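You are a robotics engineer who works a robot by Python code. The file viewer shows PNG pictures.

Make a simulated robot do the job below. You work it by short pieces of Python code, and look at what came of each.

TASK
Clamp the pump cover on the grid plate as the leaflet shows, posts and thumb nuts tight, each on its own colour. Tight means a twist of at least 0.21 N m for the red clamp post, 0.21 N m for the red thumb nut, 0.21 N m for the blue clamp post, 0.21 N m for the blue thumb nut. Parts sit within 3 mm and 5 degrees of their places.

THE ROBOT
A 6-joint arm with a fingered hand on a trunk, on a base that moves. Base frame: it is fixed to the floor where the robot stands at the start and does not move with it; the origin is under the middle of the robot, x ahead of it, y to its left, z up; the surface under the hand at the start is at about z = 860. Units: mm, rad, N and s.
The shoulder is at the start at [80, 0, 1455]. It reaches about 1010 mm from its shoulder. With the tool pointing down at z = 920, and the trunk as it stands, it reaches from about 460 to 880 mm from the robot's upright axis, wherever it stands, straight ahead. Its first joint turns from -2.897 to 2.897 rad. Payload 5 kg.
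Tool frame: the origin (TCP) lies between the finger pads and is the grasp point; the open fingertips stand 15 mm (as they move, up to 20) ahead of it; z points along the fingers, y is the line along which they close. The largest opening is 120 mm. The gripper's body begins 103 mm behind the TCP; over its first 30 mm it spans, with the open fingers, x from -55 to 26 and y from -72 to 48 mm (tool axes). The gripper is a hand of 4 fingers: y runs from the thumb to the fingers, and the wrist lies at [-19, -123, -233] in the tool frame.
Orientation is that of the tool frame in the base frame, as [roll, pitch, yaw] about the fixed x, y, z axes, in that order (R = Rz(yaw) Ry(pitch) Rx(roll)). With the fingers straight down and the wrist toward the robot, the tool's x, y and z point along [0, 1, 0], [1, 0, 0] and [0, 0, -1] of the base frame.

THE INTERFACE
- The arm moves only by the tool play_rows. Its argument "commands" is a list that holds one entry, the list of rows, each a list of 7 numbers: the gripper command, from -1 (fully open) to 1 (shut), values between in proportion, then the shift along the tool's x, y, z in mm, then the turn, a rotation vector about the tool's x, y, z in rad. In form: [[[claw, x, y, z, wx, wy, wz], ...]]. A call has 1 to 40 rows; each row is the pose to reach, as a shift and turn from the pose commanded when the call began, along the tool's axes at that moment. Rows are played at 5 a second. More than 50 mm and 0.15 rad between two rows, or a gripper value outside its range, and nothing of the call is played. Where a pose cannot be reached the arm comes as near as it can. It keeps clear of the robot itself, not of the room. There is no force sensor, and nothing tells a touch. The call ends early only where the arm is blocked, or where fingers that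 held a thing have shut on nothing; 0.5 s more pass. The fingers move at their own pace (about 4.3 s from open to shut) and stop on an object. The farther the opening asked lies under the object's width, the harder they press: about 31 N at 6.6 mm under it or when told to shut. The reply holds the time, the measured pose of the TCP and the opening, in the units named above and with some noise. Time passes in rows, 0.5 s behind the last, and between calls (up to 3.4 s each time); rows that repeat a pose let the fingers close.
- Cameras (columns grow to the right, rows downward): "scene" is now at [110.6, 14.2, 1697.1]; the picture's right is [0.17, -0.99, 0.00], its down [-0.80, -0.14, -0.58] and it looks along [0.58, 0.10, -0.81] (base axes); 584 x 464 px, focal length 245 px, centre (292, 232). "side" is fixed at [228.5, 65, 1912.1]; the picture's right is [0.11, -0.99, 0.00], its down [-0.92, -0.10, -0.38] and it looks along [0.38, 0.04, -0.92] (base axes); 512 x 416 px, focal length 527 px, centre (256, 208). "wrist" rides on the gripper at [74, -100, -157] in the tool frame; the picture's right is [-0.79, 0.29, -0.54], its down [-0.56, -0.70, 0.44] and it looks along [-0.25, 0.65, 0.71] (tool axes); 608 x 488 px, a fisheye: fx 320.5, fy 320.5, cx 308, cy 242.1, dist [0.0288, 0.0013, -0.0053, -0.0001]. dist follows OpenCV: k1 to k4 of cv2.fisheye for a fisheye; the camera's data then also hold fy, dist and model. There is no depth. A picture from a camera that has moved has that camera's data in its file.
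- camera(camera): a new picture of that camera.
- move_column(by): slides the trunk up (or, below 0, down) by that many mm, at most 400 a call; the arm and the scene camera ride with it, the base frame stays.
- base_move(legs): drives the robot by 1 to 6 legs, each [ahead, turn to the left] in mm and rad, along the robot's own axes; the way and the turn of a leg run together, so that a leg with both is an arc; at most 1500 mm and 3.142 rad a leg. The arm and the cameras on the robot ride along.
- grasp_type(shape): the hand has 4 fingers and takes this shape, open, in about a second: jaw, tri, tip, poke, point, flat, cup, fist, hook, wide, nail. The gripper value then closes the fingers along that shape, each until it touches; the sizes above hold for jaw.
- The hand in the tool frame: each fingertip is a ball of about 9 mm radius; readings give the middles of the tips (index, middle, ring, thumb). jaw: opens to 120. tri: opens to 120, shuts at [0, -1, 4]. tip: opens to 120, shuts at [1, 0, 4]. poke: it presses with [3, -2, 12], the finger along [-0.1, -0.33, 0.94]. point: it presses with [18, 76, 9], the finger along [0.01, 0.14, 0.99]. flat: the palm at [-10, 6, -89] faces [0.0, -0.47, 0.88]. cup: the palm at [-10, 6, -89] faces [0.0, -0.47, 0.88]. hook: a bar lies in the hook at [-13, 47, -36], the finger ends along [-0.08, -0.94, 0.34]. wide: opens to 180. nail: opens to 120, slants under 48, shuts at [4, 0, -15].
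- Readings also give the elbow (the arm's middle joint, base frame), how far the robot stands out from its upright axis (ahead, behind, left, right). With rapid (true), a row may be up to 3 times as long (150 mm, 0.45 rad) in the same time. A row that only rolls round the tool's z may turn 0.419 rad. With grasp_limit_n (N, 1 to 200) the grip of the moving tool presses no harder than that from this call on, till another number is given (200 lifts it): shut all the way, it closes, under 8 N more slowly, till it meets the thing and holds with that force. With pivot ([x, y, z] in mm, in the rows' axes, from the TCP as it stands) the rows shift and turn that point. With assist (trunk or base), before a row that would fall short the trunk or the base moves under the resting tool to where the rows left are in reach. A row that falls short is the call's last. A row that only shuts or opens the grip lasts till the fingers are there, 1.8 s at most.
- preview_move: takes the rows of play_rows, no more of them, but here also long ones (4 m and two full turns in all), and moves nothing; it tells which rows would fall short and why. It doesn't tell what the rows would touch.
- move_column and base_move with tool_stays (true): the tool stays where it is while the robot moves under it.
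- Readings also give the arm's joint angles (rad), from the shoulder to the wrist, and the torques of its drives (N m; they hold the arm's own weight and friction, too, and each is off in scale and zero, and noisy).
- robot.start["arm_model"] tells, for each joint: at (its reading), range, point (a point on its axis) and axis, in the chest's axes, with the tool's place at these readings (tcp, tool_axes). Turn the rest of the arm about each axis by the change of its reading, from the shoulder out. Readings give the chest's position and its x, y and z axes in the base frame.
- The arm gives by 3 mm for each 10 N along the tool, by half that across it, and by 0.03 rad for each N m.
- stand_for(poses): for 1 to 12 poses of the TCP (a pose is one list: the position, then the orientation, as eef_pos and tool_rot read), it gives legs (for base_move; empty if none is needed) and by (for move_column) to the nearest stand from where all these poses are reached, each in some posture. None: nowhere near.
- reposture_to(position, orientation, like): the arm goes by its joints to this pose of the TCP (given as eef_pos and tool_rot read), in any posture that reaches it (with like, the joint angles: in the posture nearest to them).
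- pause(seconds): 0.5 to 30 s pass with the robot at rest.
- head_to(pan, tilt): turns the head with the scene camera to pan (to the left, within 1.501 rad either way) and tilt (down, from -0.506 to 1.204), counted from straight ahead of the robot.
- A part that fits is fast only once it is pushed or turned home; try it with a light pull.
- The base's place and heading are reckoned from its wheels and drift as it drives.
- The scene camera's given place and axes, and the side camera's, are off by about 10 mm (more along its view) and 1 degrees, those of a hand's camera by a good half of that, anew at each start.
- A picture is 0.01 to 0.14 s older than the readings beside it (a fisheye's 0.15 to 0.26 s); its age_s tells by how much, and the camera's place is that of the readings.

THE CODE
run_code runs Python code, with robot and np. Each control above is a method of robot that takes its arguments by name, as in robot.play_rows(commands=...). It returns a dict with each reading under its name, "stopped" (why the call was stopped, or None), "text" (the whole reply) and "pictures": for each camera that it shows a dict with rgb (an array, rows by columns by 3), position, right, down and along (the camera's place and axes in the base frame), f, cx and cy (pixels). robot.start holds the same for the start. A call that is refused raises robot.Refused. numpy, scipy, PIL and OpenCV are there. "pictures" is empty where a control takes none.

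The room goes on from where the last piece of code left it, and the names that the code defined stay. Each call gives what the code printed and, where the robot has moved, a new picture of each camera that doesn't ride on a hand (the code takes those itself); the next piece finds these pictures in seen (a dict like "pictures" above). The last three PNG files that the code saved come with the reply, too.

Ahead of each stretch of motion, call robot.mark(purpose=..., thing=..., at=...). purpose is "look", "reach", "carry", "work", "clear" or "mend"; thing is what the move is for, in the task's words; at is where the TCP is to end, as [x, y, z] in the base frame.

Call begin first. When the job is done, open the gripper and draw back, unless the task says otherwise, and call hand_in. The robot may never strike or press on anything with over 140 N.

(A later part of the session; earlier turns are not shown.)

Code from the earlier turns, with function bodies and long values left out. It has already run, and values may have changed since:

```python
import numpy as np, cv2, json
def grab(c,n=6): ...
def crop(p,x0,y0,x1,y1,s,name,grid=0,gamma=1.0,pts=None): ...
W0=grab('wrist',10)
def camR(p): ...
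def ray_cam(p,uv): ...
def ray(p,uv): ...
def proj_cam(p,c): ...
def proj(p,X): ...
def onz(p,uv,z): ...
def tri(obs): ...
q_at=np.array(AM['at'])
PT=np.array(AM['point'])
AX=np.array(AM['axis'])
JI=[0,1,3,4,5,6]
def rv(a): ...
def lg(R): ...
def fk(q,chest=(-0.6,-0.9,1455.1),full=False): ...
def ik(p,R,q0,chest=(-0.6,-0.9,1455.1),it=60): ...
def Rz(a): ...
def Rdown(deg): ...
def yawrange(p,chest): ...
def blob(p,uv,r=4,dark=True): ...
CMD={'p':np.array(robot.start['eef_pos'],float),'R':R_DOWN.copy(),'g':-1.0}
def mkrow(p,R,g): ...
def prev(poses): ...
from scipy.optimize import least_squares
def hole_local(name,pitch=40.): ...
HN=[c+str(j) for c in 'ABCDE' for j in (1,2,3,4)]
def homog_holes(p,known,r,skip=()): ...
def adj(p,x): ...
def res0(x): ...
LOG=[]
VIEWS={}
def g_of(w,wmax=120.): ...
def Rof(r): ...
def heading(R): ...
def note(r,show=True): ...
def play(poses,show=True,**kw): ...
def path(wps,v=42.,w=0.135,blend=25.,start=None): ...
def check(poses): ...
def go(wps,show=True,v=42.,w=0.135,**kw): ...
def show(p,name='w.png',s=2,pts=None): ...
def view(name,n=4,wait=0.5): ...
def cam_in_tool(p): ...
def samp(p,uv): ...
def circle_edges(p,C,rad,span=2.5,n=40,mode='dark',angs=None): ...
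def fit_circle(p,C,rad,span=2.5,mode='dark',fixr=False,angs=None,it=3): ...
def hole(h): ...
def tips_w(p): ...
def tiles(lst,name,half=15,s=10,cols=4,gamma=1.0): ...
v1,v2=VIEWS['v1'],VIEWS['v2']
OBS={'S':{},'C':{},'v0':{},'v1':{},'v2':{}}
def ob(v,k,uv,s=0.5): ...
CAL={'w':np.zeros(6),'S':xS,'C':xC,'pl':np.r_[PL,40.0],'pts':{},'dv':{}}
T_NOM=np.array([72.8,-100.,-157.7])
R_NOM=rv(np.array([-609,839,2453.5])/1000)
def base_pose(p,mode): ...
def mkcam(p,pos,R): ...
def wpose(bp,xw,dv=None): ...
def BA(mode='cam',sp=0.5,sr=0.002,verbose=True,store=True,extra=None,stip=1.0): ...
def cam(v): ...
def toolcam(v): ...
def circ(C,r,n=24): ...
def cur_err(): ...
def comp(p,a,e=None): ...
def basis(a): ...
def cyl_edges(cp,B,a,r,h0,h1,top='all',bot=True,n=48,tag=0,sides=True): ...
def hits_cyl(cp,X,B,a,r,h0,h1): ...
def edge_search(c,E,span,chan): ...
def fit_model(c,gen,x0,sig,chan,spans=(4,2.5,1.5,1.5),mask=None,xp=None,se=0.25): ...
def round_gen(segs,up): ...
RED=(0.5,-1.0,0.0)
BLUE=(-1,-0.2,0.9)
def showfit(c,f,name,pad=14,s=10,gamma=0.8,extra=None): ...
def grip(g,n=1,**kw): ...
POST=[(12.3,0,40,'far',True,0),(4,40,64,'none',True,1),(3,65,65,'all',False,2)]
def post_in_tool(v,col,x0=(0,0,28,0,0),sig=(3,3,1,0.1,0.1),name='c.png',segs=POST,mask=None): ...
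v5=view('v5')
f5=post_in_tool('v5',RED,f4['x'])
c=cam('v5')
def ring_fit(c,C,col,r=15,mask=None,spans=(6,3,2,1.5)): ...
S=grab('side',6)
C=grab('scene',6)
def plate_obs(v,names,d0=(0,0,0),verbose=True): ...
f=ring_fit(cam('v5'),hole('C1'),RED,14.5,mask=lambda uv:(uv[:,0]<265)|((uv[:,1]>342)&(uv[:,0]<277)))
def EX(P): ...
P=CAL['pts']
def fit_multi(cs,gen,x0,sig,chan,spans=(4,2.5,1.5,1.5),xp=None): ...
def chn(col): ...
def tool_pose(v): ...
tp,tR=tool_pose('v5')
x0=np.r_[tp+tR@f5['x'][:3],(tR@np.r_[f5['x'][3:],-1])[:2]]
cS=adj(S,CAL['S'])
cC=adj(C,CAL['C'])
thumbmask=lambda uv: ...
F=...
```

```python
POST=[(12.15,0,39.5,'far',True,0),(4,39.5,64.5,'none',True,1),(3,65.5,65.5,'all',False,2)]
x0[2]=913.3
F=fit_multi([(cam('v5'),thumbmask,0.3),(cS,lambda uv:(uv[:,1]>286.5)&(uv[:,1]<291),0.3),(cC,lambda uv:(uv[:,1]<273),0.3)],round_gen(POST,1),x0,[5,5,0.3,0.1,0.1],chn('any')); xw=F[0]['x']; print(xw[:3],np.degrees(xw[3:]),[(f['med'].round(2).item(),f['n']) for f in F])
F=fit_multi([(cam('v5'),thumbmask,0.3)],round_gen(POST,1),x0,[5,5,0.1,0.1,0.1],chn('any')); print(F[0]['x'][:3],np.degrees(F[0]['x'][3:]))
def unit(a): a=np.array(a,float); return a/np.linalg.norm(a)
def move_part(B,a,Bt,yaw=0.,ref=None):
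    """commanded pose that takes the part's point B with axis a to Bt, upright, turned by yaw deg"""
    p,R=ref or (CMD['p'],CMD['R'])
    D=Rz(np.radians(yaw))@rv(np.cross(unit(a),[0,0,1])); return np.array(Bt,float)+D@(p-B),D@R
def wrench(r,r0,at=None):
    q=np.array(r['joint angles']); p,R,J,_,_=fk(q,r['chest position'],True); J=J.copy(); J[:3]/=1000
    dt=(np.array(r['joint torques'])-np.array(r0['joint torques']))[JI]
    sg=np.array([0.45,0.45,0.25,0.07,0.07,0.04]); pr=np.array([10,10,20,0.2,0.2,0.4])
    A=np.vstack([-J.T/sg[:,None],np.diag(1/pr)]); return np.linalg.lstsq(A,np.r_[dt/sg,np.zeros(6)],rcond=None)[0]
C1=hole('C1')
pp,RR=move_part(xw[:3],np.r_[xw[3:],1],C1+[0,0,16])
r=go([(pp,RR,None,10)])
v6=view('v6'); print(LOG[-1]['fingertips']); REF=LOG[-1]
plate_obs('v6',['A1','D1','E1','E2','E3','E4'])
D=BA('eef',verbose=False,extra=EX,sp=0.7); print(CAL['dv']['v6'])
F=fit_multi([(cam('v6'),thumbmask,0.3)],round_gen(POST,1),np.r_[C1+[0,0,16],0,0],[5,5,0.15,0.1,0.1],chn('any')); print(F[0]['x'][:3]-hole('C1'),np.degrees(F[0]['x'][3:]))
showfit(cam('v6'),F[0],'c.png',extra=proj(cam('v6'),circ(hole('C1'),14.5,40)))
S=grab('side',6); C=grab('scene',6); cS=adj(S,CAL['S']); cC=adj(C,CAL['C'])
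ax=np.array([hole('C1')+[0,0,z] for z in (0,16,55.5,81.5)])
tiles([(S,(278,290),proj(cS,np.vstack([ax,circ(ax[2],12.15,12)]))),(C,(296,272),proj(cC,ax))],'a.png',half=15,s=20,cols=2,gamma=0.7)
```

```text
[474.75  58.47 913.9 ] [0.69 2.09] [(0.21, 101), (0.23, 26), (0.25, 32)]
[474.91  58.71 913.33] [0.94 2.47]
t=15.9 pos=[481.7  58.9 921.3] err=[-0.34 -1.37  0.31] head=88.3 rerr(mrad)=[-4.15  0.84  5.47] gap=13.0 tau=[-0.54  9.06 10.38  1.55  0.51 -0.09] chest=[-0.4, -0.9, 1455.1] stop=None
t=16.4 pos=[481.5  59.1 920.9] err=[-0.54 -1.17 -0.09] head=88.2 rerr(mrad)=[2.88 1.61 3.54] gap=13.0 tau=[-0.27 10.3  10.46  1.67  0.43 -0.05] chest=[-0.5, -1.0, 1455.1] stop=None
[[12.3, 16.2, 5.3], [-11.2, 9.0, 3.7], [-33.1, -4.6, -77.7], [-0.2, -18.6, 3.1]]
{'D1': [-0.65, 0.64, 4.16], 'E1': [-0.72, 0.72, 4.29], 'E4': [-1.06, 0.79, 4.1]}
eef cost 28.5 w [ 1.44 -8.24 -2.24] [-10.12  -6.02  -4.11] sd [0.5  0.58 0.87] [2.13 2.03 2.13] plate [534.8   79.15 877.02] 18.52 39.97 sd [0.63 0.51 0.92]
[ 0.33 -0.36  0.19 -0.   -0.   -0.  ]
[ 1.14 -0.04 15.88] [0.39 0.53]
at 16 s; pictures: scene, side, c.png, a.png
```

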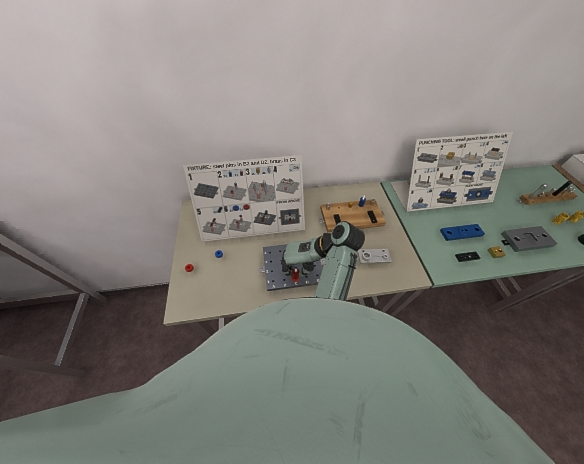

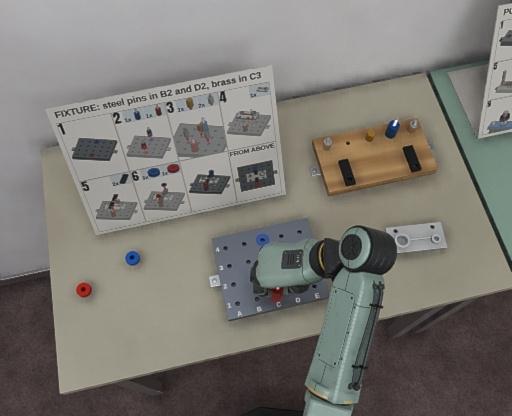

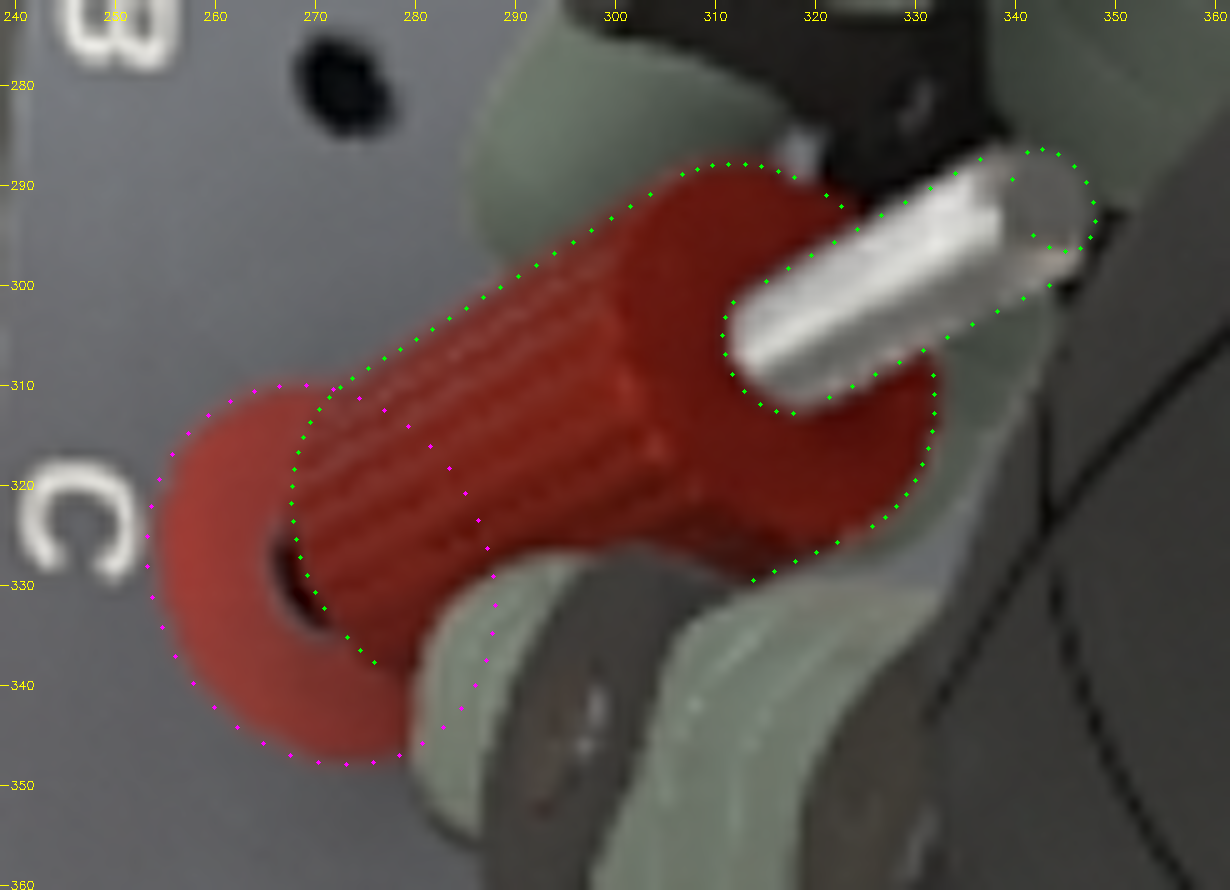

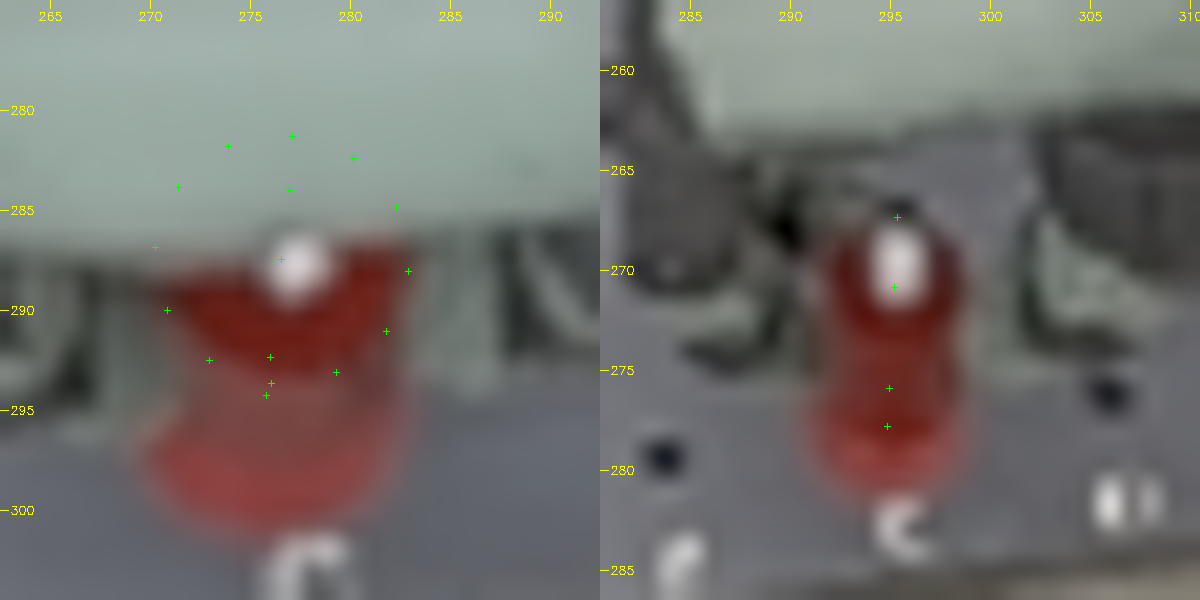

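```python
def lower(d,steps,ref,fmax=4.):
    """step the commanded pose; stop on an upward force"""
    for i,dz in enumerate(steps):
        p=CMD['p']+[0,0,-dz]+(np.array(d,float) if i==0 else 0)
        n=max(1,int(np.ceil(dz/3))); rows=[(np.r_[p[:2],CMD['p'][2]-dz*(k+1)/n],CMD['R'],CMD['g']) for k in range(n)]
        r=play(rows); w=wrench(r,ref); print('   wrench',w,r['fingertips'])
        if w[2]>fmax or r['stopped']: break
    return r
r=lower((-1.0,0.3,0),[5,3,2.5,2],REF)
v7=view('v7'); print(wrench(LOG[-1],REF))
f6=post_in_tool('v6','any',f5['x']*[1,1,0,1,1]+[0,0,28,0,0],(3,3,0.5,.1,.1),None,POST,thumbmask); f7=post_in_tool('v7','any',f6['x'],(3,3,0.5,.1,.1),'c.png',POST,thumbmask)
```

```text
t=17.2 pos=[479.   61.  916.7] err=[-2.04  0.43  0.71] head=88.2 rerr(mrad)=[1.88 1.64 3.53] gap=12.9 tau=[-0.85  9.74 10.63  1.66  0.3  -0.05] chest=[-0.6, -1.0, 1455.1] stop=None
   wrench [ 0.79 -0.53 -0.06  0.14  0.08  0.01] [[12.3, 16.2, 5.3], [-11.2, 9.0, 3.7], [-33.1, -4.6, -77.7], [-0.2, -18.6, 3.1]]
t=17.7 pos=[479.6  59.6 912.8] err=[-1.44 -0.97 -0.19] head=88.2 rerr(mrad)=[2.88 1.61 3.54] gap=12.7 tau=[-0.17  9.61 10.25  1.51  0.17  0.02] chest=[-0.6, -1.0, 1455.1] stop=None
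   wrench [1.06 0.42 0.36 0.02 0.   0.05] [[11.3, 15.9, 4.3], [-11.2, 9.0, 3.7], [-33.1, -4.6, -77.7], [-0.2, -18.6, 3.1]]
t=18.3 pos=[480.8  61.1 908.3] err=[-0.24  0.53 -2.19] head=88.2 rerr(mrad)=[2.95 3.61 3.54] gap=12.7 tau=[-0.45 10.31 11.02  1.85  0.59 -0.04] chest=[-0.4, -1.0, 1455.0] stop=None
   wrench [ 0.09 -0.57 -0.93  0.04  0.13  0.09] [[11.3, 15.9, 4.3], [-11.2, 9.0, 3.7], [-33.1, -4.6, -77.7], [-0.2, -18.6, 3.1]]
t=18.6 pos=[480.7  61.1 908.2] err=[-0.34  0.53 -0.29] head=88.2 rerr(mrad)=[2.88 1.61 3.54] gap=12.7 tau=[-0.29  8.44  9.36  1.37  0.61 -0.11] chest=[-0.9, -1.0, 1455.1] stop=None
   wrench [-0.12 -0.78  4.29 -0.06  0.1   0.07] [[11.3, 15.9, 4.3], [-11.2, 9.0, 3.7], [-33.1, -4.6, -77.7], [-0.2, -18.6, 3.1]]
t=19.1 pos=[480.7  61.1 908.2] err=[-0.34  0.53 -0.29] head=88.2 rerr(mrad)=[2.88 1.61 3.54] gap=12.7 tau=[-0.55  9.01  9.48  1.23  0.36 -0.07] chest=[-0.9, -1.0, 1455.1] stop=None
[ 0.13 -0.15  3.26  0.07 -0.02 -0.  ]
v6 in tool [ 3.37 -0.37 27.35] tilt deg [-0.66  2.56] sd [0.11 0.18 0.32] [0.14 0.16] 0.27 0.0 103
v7 in tool [ 3.51 -0.72 26.49] tilt deg [-0.52  1.89] sd [0.11 0.17 0.3 ] [0.13 0.15] 0.22 -0.04 96
at 19 s; pictures: scene, side, c.png
```

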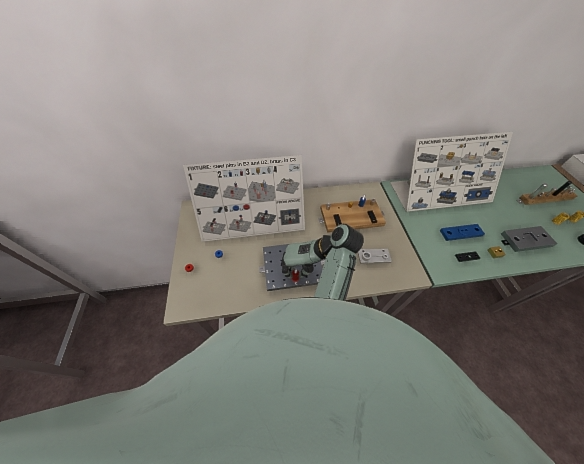

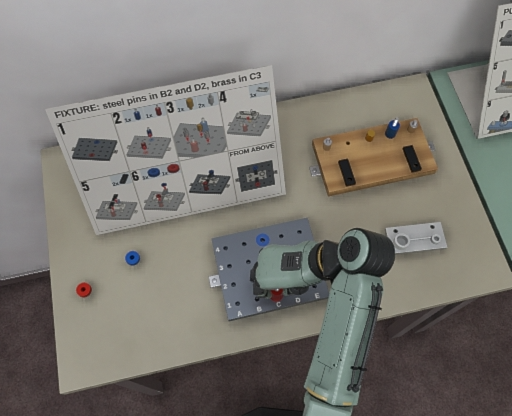

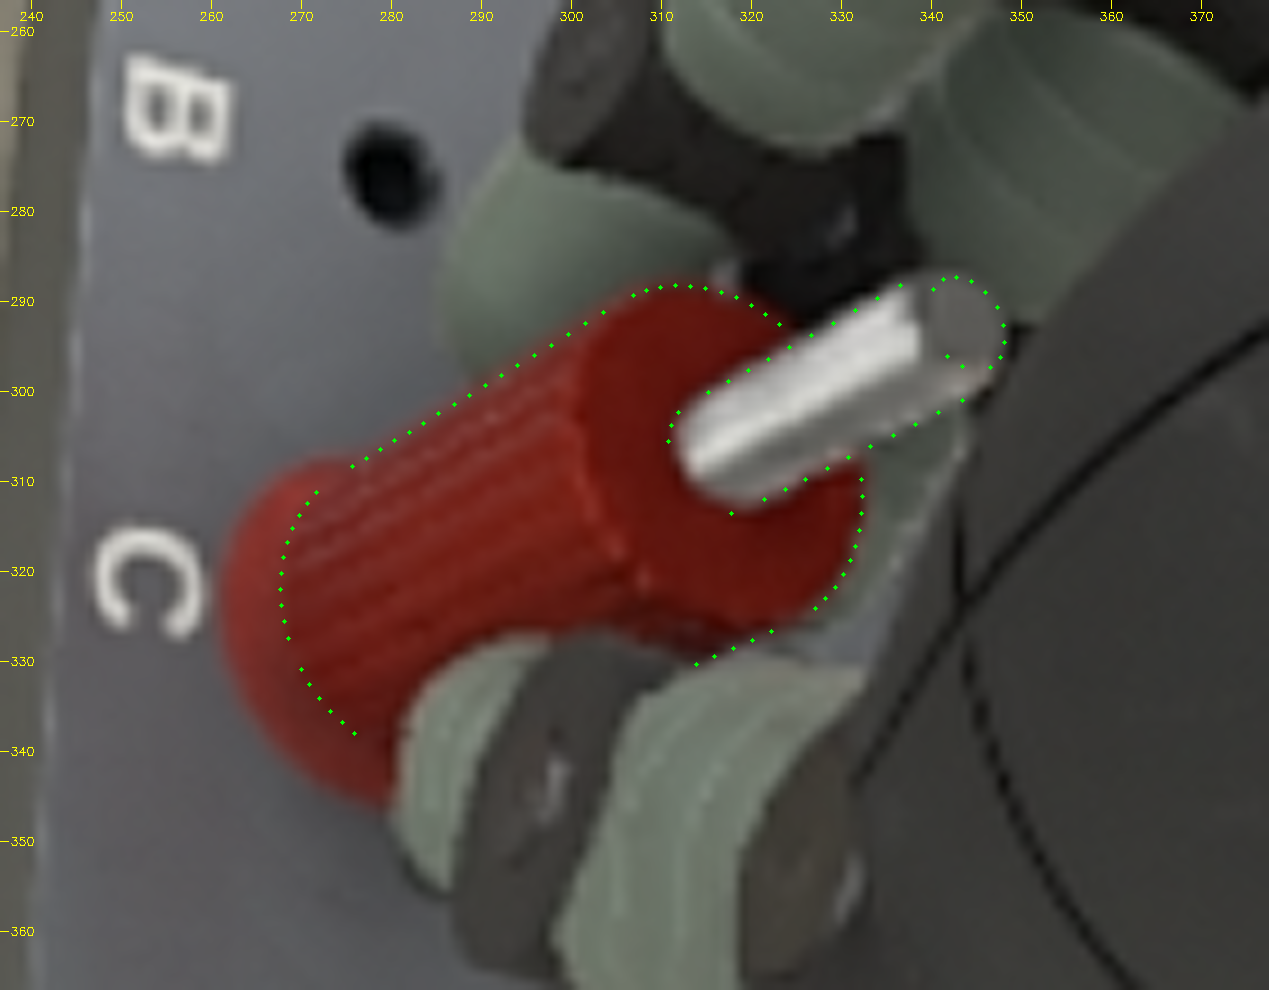

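```python
def in_hand_zone(uv):
    poly=np.array([(272,335),(278,290),(290,235),(325,200),(390,160),(440,160),(608,230),(608,488),(540,460),(480,425),(455,350),(400,385),(350,405),(310,385),(280,375)],np.int32)
    return cv2.pointPolygonTest(poly,(float(uv[0]),float(uv[1])),True)>-6
def locate(v,skip=(),verbose=True):
    """pose of one view from the plate's holes, the rest of the fit held"""
    OBS[v]={k:o for k,o in OBS.get(v,{}).items() if k not in HN}; CAL['dv'].pop(v,None); c=cam(v)
    names=[h for h in HN if h not in skip and not in_hand_zone(proj(c,hole(h))[0]) and 12<proj(c,hole(h))[0][1]<476 and 12<proj(c,hole(h))[0][0]<596]
    o=plate_obs(v,names,verbose=False)
    if len(o)<2: print('locate: too few',o); return o
    m=np.median([q[:2] for q in o.values()],0)
    for h in list(o):
        if np.linalg.norm(np.array(o[h][:2])-m)>1.3: o.pop(h); OBS[v].pop(h)
    bp=base_pose(VIEWS[v],CAL['mode']); X=np.array([hole(h) for h in o]); U=np.array([OBS[v][h][0] for h in o])
    def f(d):
        pos,R=wpose(bp,CAL['w'],d); return np.r_[(proj_cam(c,(X-pos)@R)-U).ravel()/0.3,d[:3]/0.8,d[3:]/0.002]
    s=least_squares(f,np.zeros(6),loss='soft_l1',x_scale=[1,1,1,.002,.002,.002]); CAL['dv'][v]=s.x
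    if verbose: print(v,'dv',s.x[:3],s.x[3:]*1000,list(o),'rms',(np.sqrt(np.mean(s.fun[:-6]**2))*0.3).round(2))
    return o
def post_world(v,h,z0,col='any',sz=1.0,sxy=3,st=0.1,name='c.png',mask=thumbmask):
    c=cam(v); F=fit_multi([(c,mask,0.3)],round_gen(POST,1),np.r_[hole(h)+[0,0,z0],0,0],[sxy,sxy,sz,st,st],chn(col),spans=(5,3,2,1.5,1.5))[0]
    print(v,'post-hole',F['x'][:3]-hole(h),'tilt',np.degrees(F['x'][3:]),F['med'].round(2),F['n'])
    if name: showfit(c,F,name,extra=proj(c,circ(hole(h),14.5,40)))
    return F
locate('v7',('C1',)); F=post_world('v7','C1',3.7,sz=0.2,name=None); F=post_world('v7','C1',3.7,sz=2,sxy=0.05,name=None)
```

```text
v7 dv [ 0.54 -1.26  1.62] [ 0.2  0.3 -1.1] ['A1', 'D1', 'E1', 'E3', 'E4'] rms 0.16
v7 post-hole [-3.04 -4.15  3.78] tilt [4.67 5.97] 0.17 73
v7 post-hole [-0.01  0.    6.65] tilt [-0.17 -0.52] 0.22 97
at 19 s; pictures: none, as the robot has not moved
```

```python
for v,f in (('v6',f6),('v7',f7)):
    locate(v,('C1',)); tp,tR=tool_pose(v); print(v,tp,tp+tR@f['x'][:3]-hole('C1'),np.degrees((tR@np.r_[f['x'][3:],-1])[:2]))
    t,R=cam_in_tool(VIEWS[v]); print('  cam in tool',t,lg(R_NOM.T@R)*1000, 'cam given',VIEWS[v]['position'],'fitted',cam(v)['position'])
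for v in ('v1','v2','v3','v5'): print(v,VIEWS[v]['position']-cam(v)['position'])
F=post_world('v7','C1',6.4,sz=1)
for r in LOG[-9:]: print(r['t'],r['joint angles'],np.array(r['eef_pos'])-fk(np.array(r['joint angles']),r['chest position'])[0])
```

```text
v6 dv [ 0.25 -0.44  0.07] [-0.86 -0.8   0.27] ['B1', 'D1', 'E1', 'E4'] rms 0.14
v6 [481.75  58.66 920.97] [ 0.76 -0.65 16.57] [0.11 0.33]
  cam in tool [  74.02  -99.9  -156.85] [-0.04 -1.72 -0.69] cam given [ 402.8  -44.5 1073. ] fitted [ 400.2   -40.38 1080.12]
v7 dv [ 0.54 -1.26  1.62] [ 0.2  0.3 -1.1] ['A1', 'D1', 'E1', 'E3', 'E4'] rms 0.16
v7 [481.24  59.84 909.82] [0.07 0.18 6.28] [ 0.01 -0.39]
  cam in tool [  73.35 -101.06 -159.99] [ 1.92  0.5  -0.32] cam given [ 402.6  -43.8 1063.4] fitted [ 399.73  -39.26 1068.96]
v1 [-3.   -4.33 -6.87]
v2 [-3.61 -5.59 -5.63]
v3 [-2.62 -6.41 -4.98]
v5 [ 1.39 -4.32 -4.97]
v7 post-hole [-0.15 -0.19  7.  ] tilt [-0.25 -0.62] 0.2 97
14.2 [0.154, 0.141, 0.0, 1.894, 0.717, -2.004, -1.372] [2.55 0.76 0.03]
14.7 [0.154, 0.141, 0.0, 1.892, 0.717, -2.005, -1.37] [3.22 0.84 0.6 ]
15.9 [0.169, 0.131, 0.0, 1.833, 0.733, -1.95, -1.426] [ 0.61  0.01 -0.57]
16.4 [0.175, 0.131, 0.0, 1.827, 0.742, -1.95, -1.428] [ 0.99  0.78 -0.25]
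17.2 [0.171, 0.124, 0.0, 1.824, 0.738, -1.939, -1.435] [-0.26  0.9  -0.38]
17.7 [0.173, 0.122, 0.0, 1.815, 0.737, -1.934, -1.442] [ 0.93  0.05 -0.68]
18.3 [0.173, 0.124, 0.0, 1.805, 0.733, -1.927, -1.449] [ 0.13  2.19 -2.36]
18.6 [0.173, 0.122, 0.0, 1.803, 0.733, -1.925, -1.45] [ 1.33  1.91 -1.19]
19.1 [0.173, 0.122, 0.0, 1.803, 0.733, -1.925, -1.45] [ 1.33  1.91 -1.19]
at 19 s; pictures: c.png
```

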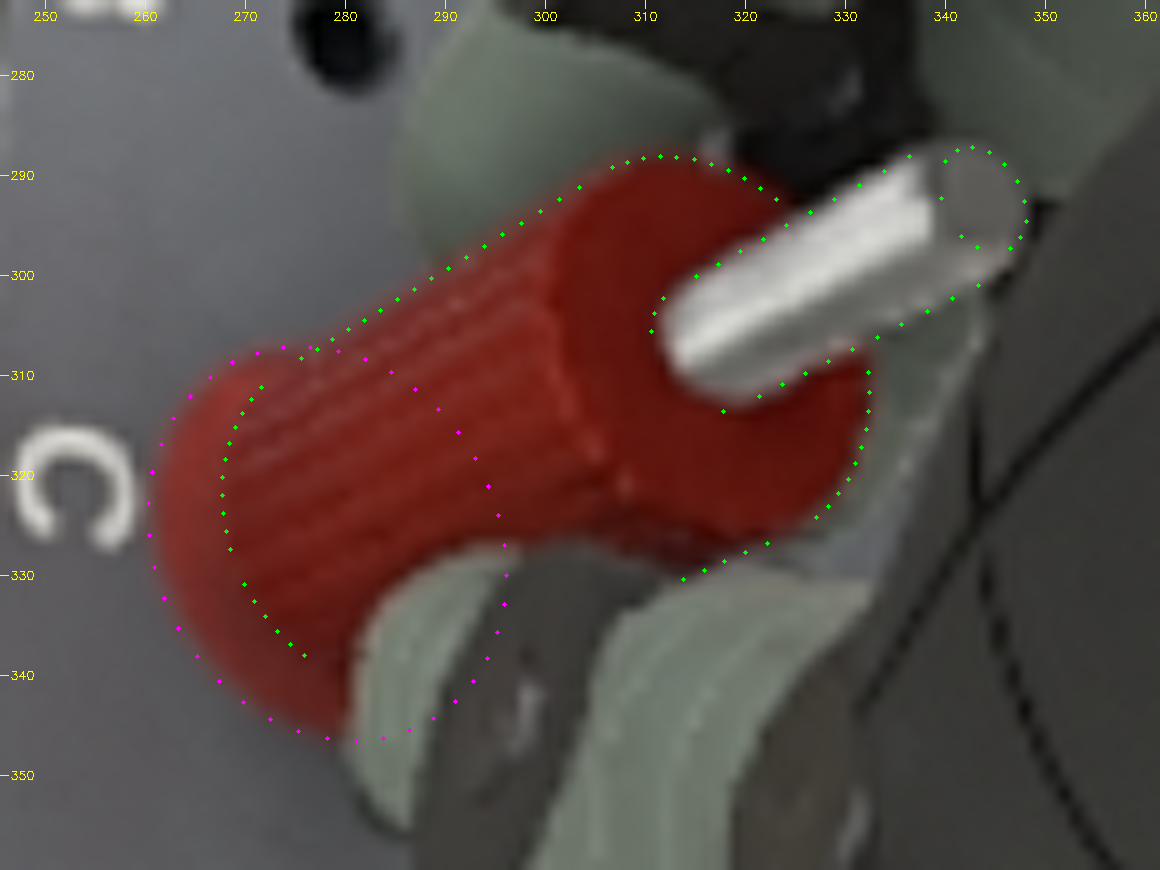

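```python
T_GIV=np.array([73.7,-100.,-157.5])
def tool_read(p,wc=1.5):
    r=p['r']; R1=Rof(r); p1=np.array(r['eef_pos']); R2=camR(p)@R_NOM.T; p2=p['position']-r['cmd_R']@T_GIV
    R0=r['cmd_R']; return (p1+0.7*p2+wc*r['cmd_p'])/(1.7+wc), rv((lg(R1@R0.T)+lg(R2@R0.T))/2.7)@R0
def base_pose(p,mode):
    if mode=='cam': return p['position'],camR(p)
    if mode=='eef': t,R=np.array(p['r']['eef_pos']),Rof(p['r'])
    elif mode=='cmd': t,R=p['r']['cmd_p'],p['r']['cmd_R']
    else: t,R=tool_read(p)
    return t+R@T_NOM,R@R_NOM
o7=OBS.pop('v7')
for m in ('cmd','mix'): BA(m,verbose=False,extra=EX,sp=0.6); print({v:d[:3].round(1).tolist() for v,d in CAL['dv'].items()})
def turn_rows(axis,deg,dz=0.,g=None,w=0.14,start=None):
    p0,R0,g0=start or (CMD['p'],CMD['R'],CMD['g']); g=g0 if g is None else g
    L=abs(np.radians(deg))/w; ta=min(1.5,L); n=int(np.ceil(L+ta)); out=[]; A=np.r_[axis[:2],0]
    for k in range(1,n+1):
        u=k/n*(L+ta); s=(u*u/(2*ta) if u<ta else (L-(L+ta-u)**2/(2*ta) if u>L else u-ta/2))/L
        D=Rz(np.radians(deg)*s); out.append((A+D@(p0-A)+[0,0,dz*s],D@R0,g))
    return out
# axis in commanded coordinates: where the post's axis lies for the commanded pose
AXc=CMD['p']+CMD['R']@f7['x'][:3]; print(AXc,hole('C1'))
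AXc[:2]=(AXc[:2]+hole('C1')[:2])/2
robot.mark(purpose='work',thing='red clamp post',at=[float(x) for x in CMD['p']])
rows=turn_rows(AXc,-155,-1.5)
if check(rows):
    r=play(rows); print(r['text'])
    v8=view('v8'); locate('v8',('C1',)); f8=post_in_tool('v8','any',f7['x'],(3,3,1,.1,.1),'c.png',POST,thumbmask)
    tp,tR=tool_pose('v8'); print(tp+tR@f8['x'][:3]-hole('C1'),np.degrees((tR@np.r_[f8['x'][3:],-1])[:2])); show(v8)
```

```text
cmd cost 39.8 w [ 1.32 -8.38 -3.35] [-9.8  -6.01 -4.68] sd [0.49 0.56 0.83] [2.   1.98 1.98] plate [534.26  79.24 877.85] 18.41 39.95 sd [0.56 0.48 0.88]
{'v0': [0.5, -0.2, -0.1], 'v1': [-0.1, 0.6, 1.9], 'v2': [0.0, 0.3, -0.4], 'v3': [0.2, -0.1, 0.2], 'v5': [-0.2, -0.0, -0.6], 'v6': [-0.3, -0.5, -0.3]}
mix cost 31.2 w [ 1.29 -8.48 -3.17] [-10.55  -5.63  -4.43] sd [0.49 0.55 0.82] [1.97 1.96 1.94] plate [534.24  78.94 877.72] 18.49 39.97 sd [0.55 0.46 0.86]
{'v0': [0.4, -0.1, -0.1], 'v1': [-0.2, 0.3, 1.0], 'v2': [-0.1, 0.1, -0.3], 'v3': [0.3, 0.1, 0.2], 'v5': [-0.2, -0.1, -0.7], 'v6': [-0.1, -0.3, -0.0]}
[477.83  60.93 881.96] [477.34  59.91 877.72]
t=23.6 pos=[474.2  58.1 908.2] err=[-0.31 -0.72  1.21] head=-67.0 rerr(mrad)=[-1.29 -6.75  0.8 ] gap=13.7 tau=[ 0.03  6.07  8.92 -0.25  0.4  -0.07] chest=[-0.5, 0.8, 1454.0] stop=None
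t: 23.6
eef_pos: [474.2, 58.1, 908.2]
tool_rot: [3.101, 0.005, 0.402]
finger_gap: 13.7
shape: tri
fingertips: [[11.8, 15.0, 5.2], [-11.6, 10.4, 4.0], [-33.1, -4.6, -77.7], [-1.2, -19.1, 2.8]]
joint angles: [-0.487, -0.002, 0.0, 1.948, -0.735, -1.915, 1.382]
joint torques: [0.03, 6.07, 0.95, 8.92, -0.25, 0.4, -0.07]
elbow: [112.4, 22.0, 1046.9]
joints allow a turn about the tool's z of: [0.175, -2.793]
trunk travel left (down, up): [-734.0, 106.0]
robot x, y, heading: [3.5, -1.6, -0.001]
stands out: [518.0, 296.0, 338.0, 338.0]
chest position: [-0.5, 0.8, 1454.0]
chest axes: [[1.0, 0.0001, 0.0006], [-0.0001, 1.0, -0.0001], [-0.0006, 0.0001, 1.0]]
head pan, tilt: [0.173, 0.946]
t=24.1 pos=[473.8  57.9 908.3] err=[-0.71 -0.92  1.31] head=-66.8 rerr(mrad)=[-0.09 -1.89  2.78] gap=12.8 tau=[-0.13  6.17  8.9  -0.33  0.82 -0.04] chest=[-0.6, 0.6, 1454.0] stop=None
v8 dv [ 0.64 -0.38  1.48] [-0.58 -1.16 -0.15] ['A1', 'A2', 'A3', 'A4', 'B1', 'B2', 'B3', 'B4', 'C2', 'C3', 'C4', 'D2', 'D3', 'D4', 'E2', 'E3', 'E4'] rms 0.17
v8 in tool [ 3.69 -1.56 25.57] tilt deg [-0.64  2.29] sd [0.12 0.17 0.33] [0.14 0.15] 0.21 -0.01 100
[ 0.38 -0.06  5.87] [-0.14 -0.13]
at 24 s; pictures: scene, side, c.png, w.png
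```

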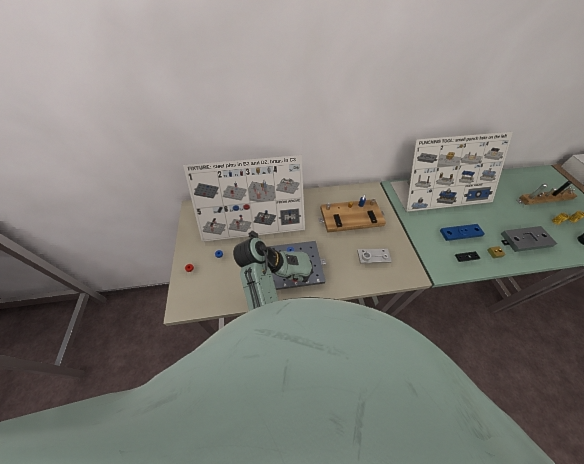

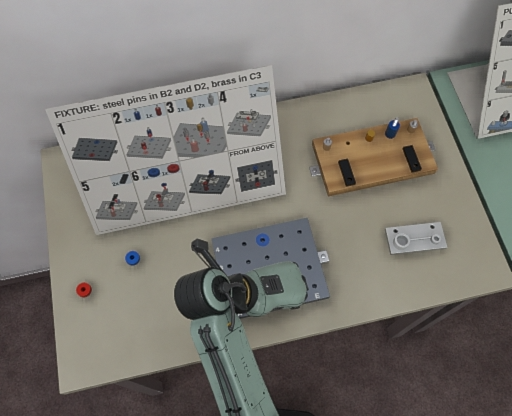

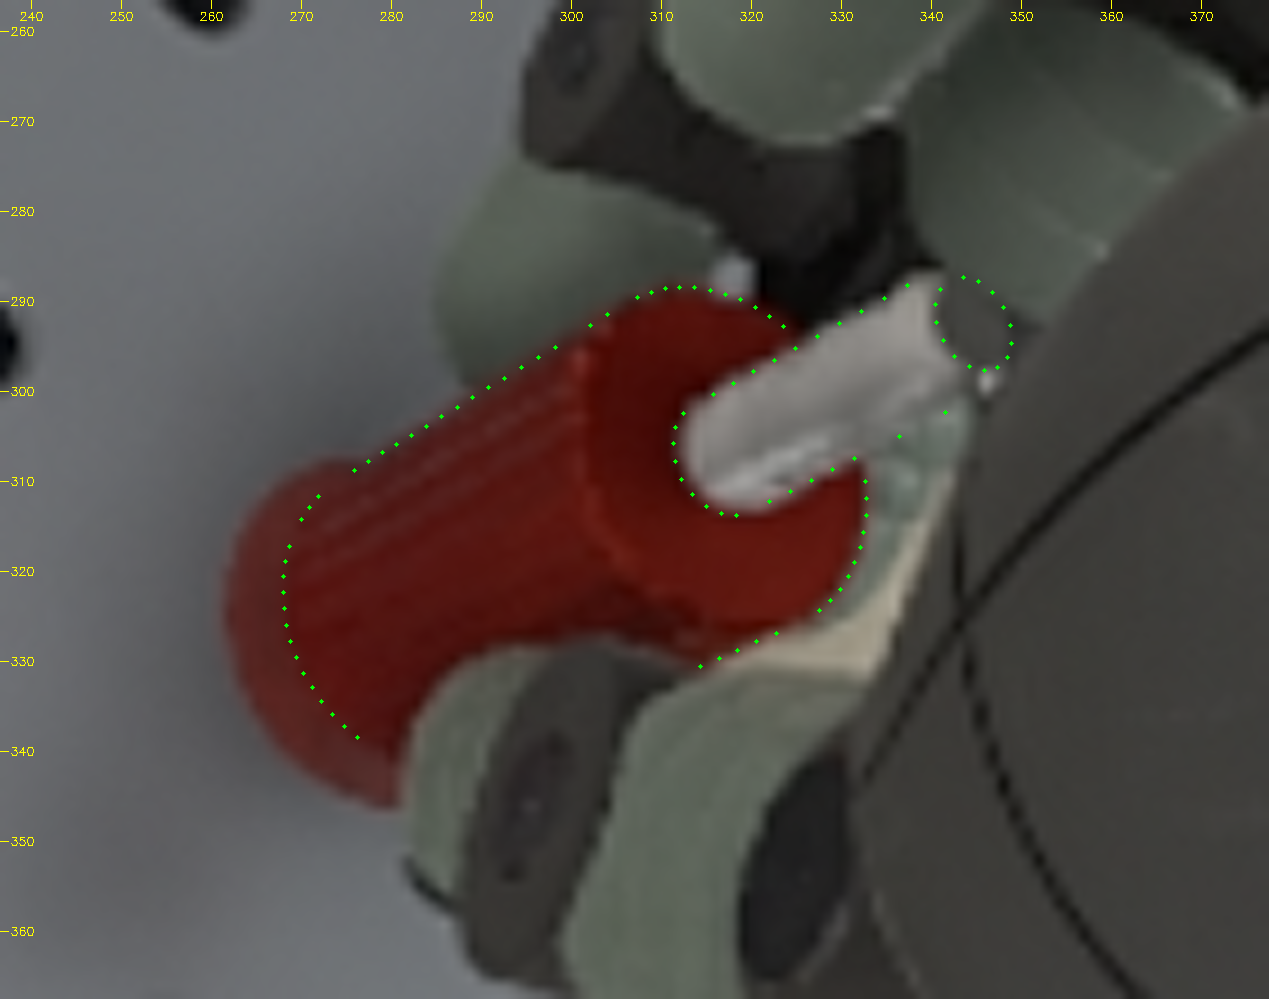

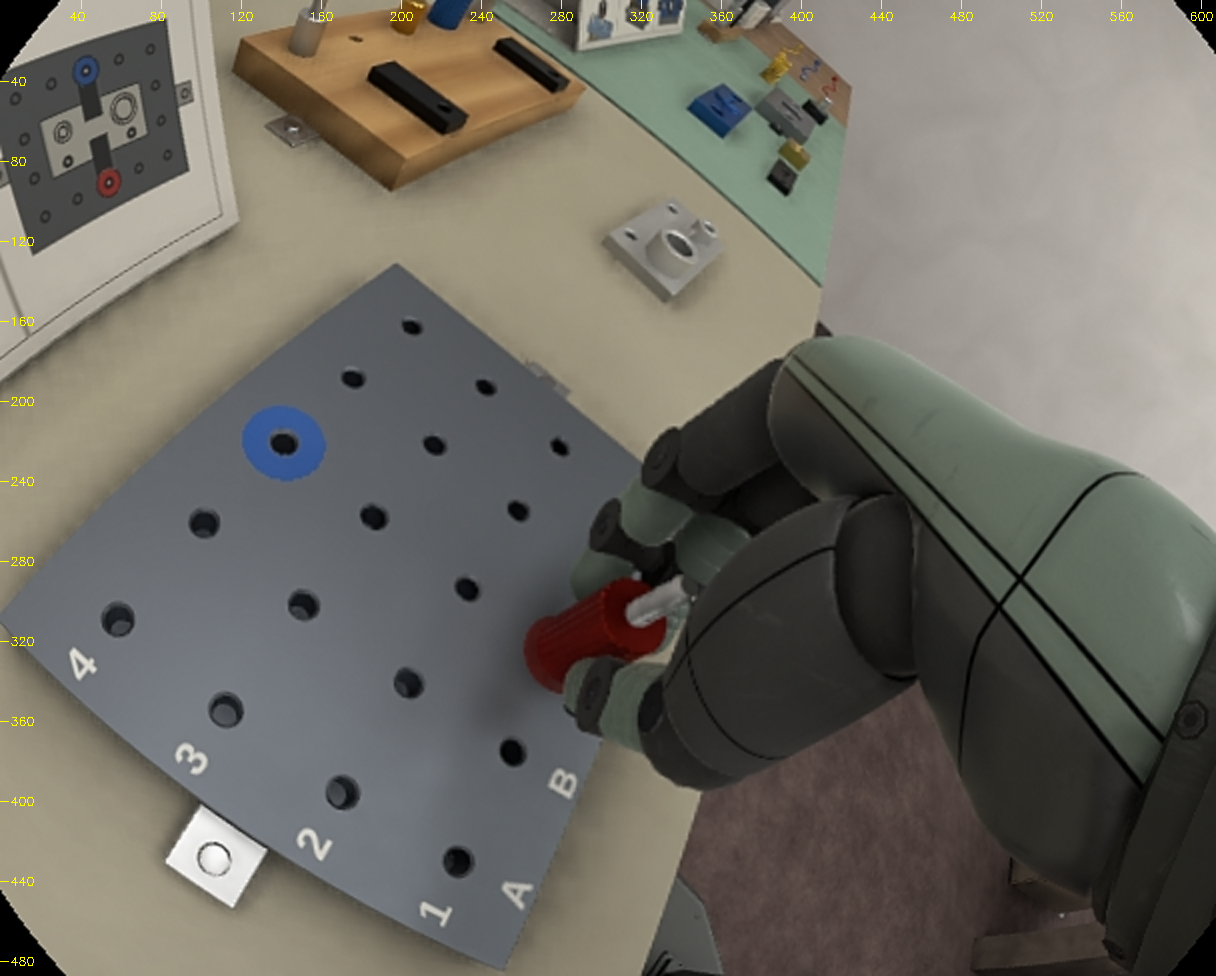

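```python
def grav_reg(r):
    q=np.array(r['joint angles']); R=np.eye(3); t=np.zeros(3); Ps=[];As=[];Rs=[]
    for j in JI:
        a=AX[j]/np.linalg.norm(AX[j]); Ps.append((R@PT[j]+t)/1000); As.append(R@a)
        Rj=rv(a*(q[j]-q_at[j])); t=t+R@(PT[j]-Rj@PT[j]); R=R@Rj; Rs.append(R)
    Y=np.zeros((6,30)); g=np.array([0,0,9.81])
    for l in range(6):
        for j in range(l+1):
            Y[j,4*l]=As[j]@np.cross(Ps[l]-Ps[j],g)
            for k in range(3): Y[j,4*l+1+k]=As[j]@np.cross(Rs[l][:,k],g)
    Y[:,24:]=np.eye(6); return Y
SGT=np.array([0.35,0.45,0.25,0.07,0.09,0.035])
FREE=[0,1,2,3,4,5,6,9,10,11,12,13,14]
for i,r in enumerate(LOG): print(i,r['t'],np.array(r['joint torques'])[JI])
GR={}
def fit_grav():
    A=np.vstack([grav_reg(LOG[i])/SGT[:,None] for i in FREE]); b=np.concatenate([np.array(LOG[i]['joint torques'])[JI]/SGT for i in FREE])
    pr=np.r_[np.tile([2,0.3,0.3,0.3],6),1,1,0.7,0.2,0.2,0.1]
    GR['x']=np.linalg.lstsq(np.vstack([A,np.diag(1/pr)]),np.r_[b,np.zeros(30)],rcond=None)[0]
    print('grav rms',(np.sqrt(((A@GR['x']-b).reshape(-1,6)**2).mean(0))*SGT),len(FREE))
def dtau(r): return np.array(r['joint torques'])[JI]-grav_reg(r)@GR['x']
def wr(rs,pr=(10,10,20,0.15,0.15,0.5)):
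    if isinstance(rs,dict): rs=[rs]
    A=[];b=[]
    for r in rs:
        p,R,J,_,_=fk(np.array(r['joint angles']),r['chest position'],True); J=J.copy(); J[:3]/=1000; A.append(-J.T/SGT[:,None]); b.append(dtau(r)/SGT)
    return np.linalg.lstsq(np.vstack(A+[np.diag(1/np.array(pr))]),np.concatenate(b+[np.zeros(6)]),rcond=None)[0]
fit_grav()
for i in range(7,len(LOG)): print(i,wr(LOG[i]))
OBS['v7']=o7
crop(v8,110,0,380,160,5,'a.png',10)
```

```text
0 0.9 [-0.62 18.05  9.89  0.03  1.64 -0.09]
1 3.0 [-1.29 12.75 10.31  0.54  1.71 -0.08]
2 3.6 [-0.63 13.17 10.53  0.59  1.65 -0.02]
3 5.7 [-1.2  22.28 12.11  1.03  1.49 -0.04]
4 6.2 [-0.73 21.78 12.35  1.12  1.4  -0.03]
5 7.5 [-0.4  21.99 12.08  0.99  1.25  0.  ]
6 8.0 [-0.67 22.06 11.84  1.03  1.28 -0.05]
7 10.1 [-1.04 21.95 11.92  1.09  1.35  0.01]
8 10.6 [-1.76 22.34 11.5   1.29  1.28  0.03]
9 14.2 [-1.34 10.16  9.99  1.63  0.48 -0.02]
10 14.7 [-0.47  9.98 10.32  1.54  0.48 -0.03]
11 15.9 [-0.54  9.06 10.38  1.55  0.51 -0.09]
12 16.4 [-0.27 10.3  10.46  1.67  0.43 -0.05]
13 17.2 [-0.85  9.74 10.63  1.66  0.3  -0.05]
14 17.7 [-0.17  9.61 10.25  1.51  0.17  0.02]
15 18.3 [-0.45 10.31 11.02  1.85  0.59 -0.04]
16 18.6 [-0.29  8.44  9.36  1.37  0.61 -0.11]
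17 19.1 [-0.55  9.01  9.48  1.23  0.36 -0.07]
18 23.6 [ 0.03  6.07  8.92 -0.25  0.4  -0.07]
19 24.1 [-0.13  6.17  8.9  -0.33  0.82 -0.04]
grav rms [0.36 0.37 0.14 0.05 0.08 0.03] 13
7 [-0.18 -0.44  0.23  0.02  0.    0.05]
8 [-0.62 -1.32  0.56 -0.   -0.04  0.01]
9 [-0.31 -0.94  0.32  0.07 -0.07 -0.03]
10 [ 0.02  0.33 -0.31 -0.02  0.02  0.03]
11 [ 0.05 -0.11  0.98 -0.04  0.12  0.04]
12 [-0.24  0.41 -0.54 -0.09  0.   -0.01]
13 [ 0.32 -0.11 -0.47  0.03  0.03 -0.02]
14 [ 0.67  0.83 -0.06 -0.07 -0.01  0.04]
15 [-0.47 -0.16 -1.24 -0.06  0.08  0.06]
16 [-0.65 -0.35  3.93 -0.15  0.06  0.04]
17 [-0.28  0.2   3.01 -0.02 -0.03 -0.01]
18 [-1.09  1.18  5.78 -0.07 -0.01 -0.02]
19 [-2.45  1.36  6.51 -0.03  0.06 -0.1 ]
at 24 s; pictures: a.png
```

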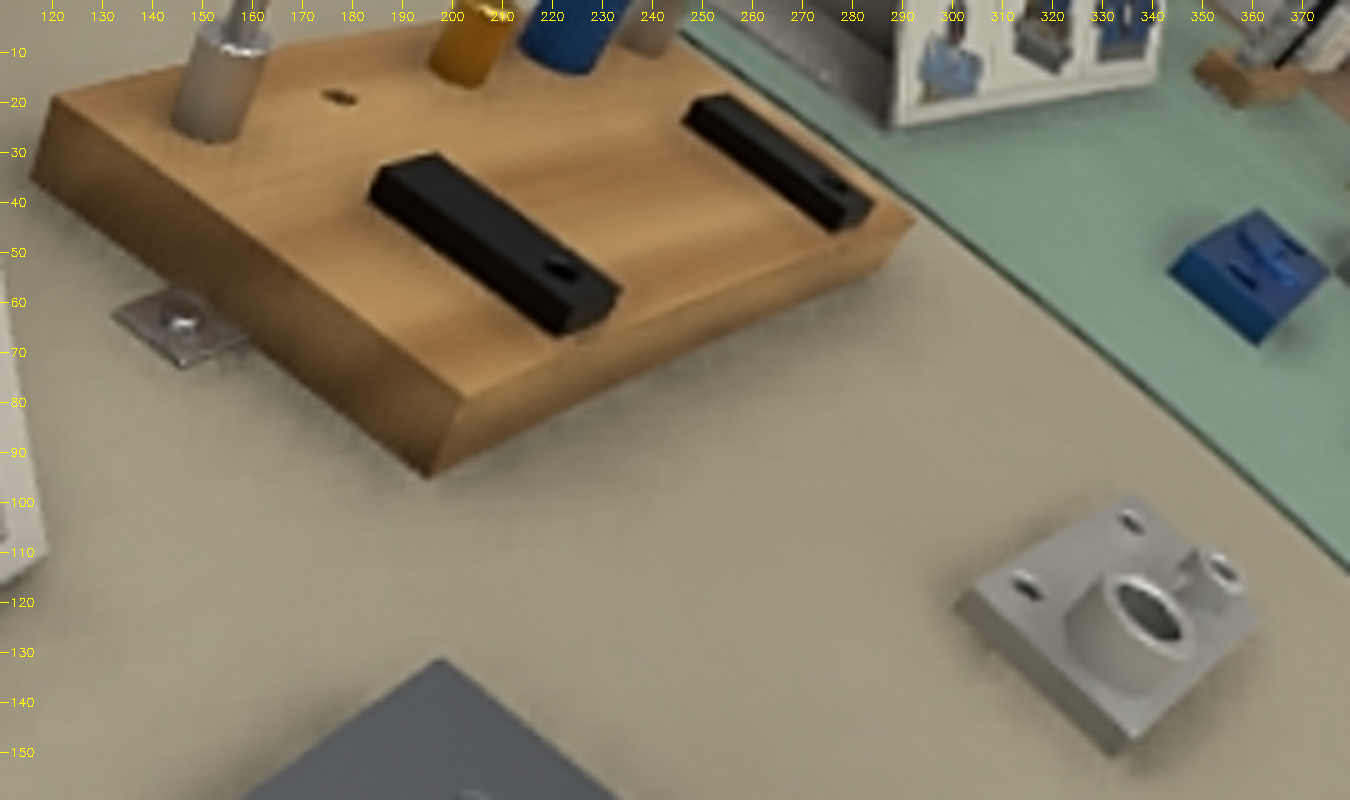

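```python
r=play([(CMD['p']+[0,0,2.2],CMD['R'],CMD['g']),(CMD['p']+[0,0,4.5],CMD['R'],CMD['g'])]); print(wr(r))
v9=view('v9'); print(wr(LOG[-1]))
locate('v9',('C1',)); f9=post_in_tool('v9','any',f8['x'],(3,3,1.5,.1,.1),'c.png',POST,thumbmask)
tp,tR=tool_pose('v9'); print(tp,CMD['p'],tp+tR@f9['x'][:3]-hole('C1'),np.degrees((tR@np.r_[f9['x'][3:],-1])[:2]))
for v in ('v7','v8','v9'): locate(v,('C1',),False); F=post_world(v,'C1',6.4,sz=3,sxy=0.02,st=0.0005,name=None)
tiles([(W0,(253,213),[]),(W0,(293,227),[]),(v1,(180,10),[]),(v1,(138,25),[])],'a.png',half=20,s=8)
```

```text
t=24.9 pos=[473.8  57.9 908.7] err=[-0.71 -0.92 -2.79] head=-66.8 rerr(mrad)=[-2.58  1.39  3.79] gap=12.6 tau=[ 0.27  9.08 11.65 -1.11  1.32  0.12] chest=[-0.6, 0.6, 1454.5] stop=None
[-3.23  1.32 -0.59 -0.16  0.07 -0.1 ]
t=25.4 pos=[473.8  57.9 908.7] err=[-0.71 -0.92 -2.79] head=-66.8 rerr(mrad)=[-2.58  1.39  3.79] gap=12.6 tau=[-0.54  9.12 11.37 -1.16  1.49  0.2 ] chest=[-0.9, 0.5, 1454.6] stop=None
[-3.76  0.67  0.09  0.01  0.16 -0.04]
v9 dv [ 0.02 -0.43 -0.24] [-0.2   0.66 -1.62] ['A2', 'A3', 'A4', 'B1', 'B2', 'B3', 'C2', 'C3', 'C4', 'D2', 'D3', 'D4', 'E2', 'E3', 'E4'] rms 0.19
v9 in tool [ 4.61 -1.98 25.42] tilt deg [-0.86  2.02] sd [0.12 0.17 0.34] [0.14 0.15] 0.21 -0.0 100
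[474.3   57.92 909.96] [474.51  58.82 911.49] [0.5  0.62 6.71] [-0.16  0.11]
v7 post-hole [ 0.01 -0.01  6.35] tilt [ 0.02 -0.02] 0.25 100
v8 post-hole [ 0.05 -0.01  5.89] tilt [ 0.07 -0.02] 0.39 102
v9 post-hole [ 0.04 -0.01  5.84] tilt [ 0.05 -0.01] 0.31 97
at 25 s; pictures: scene, side, c.png, a.png
```

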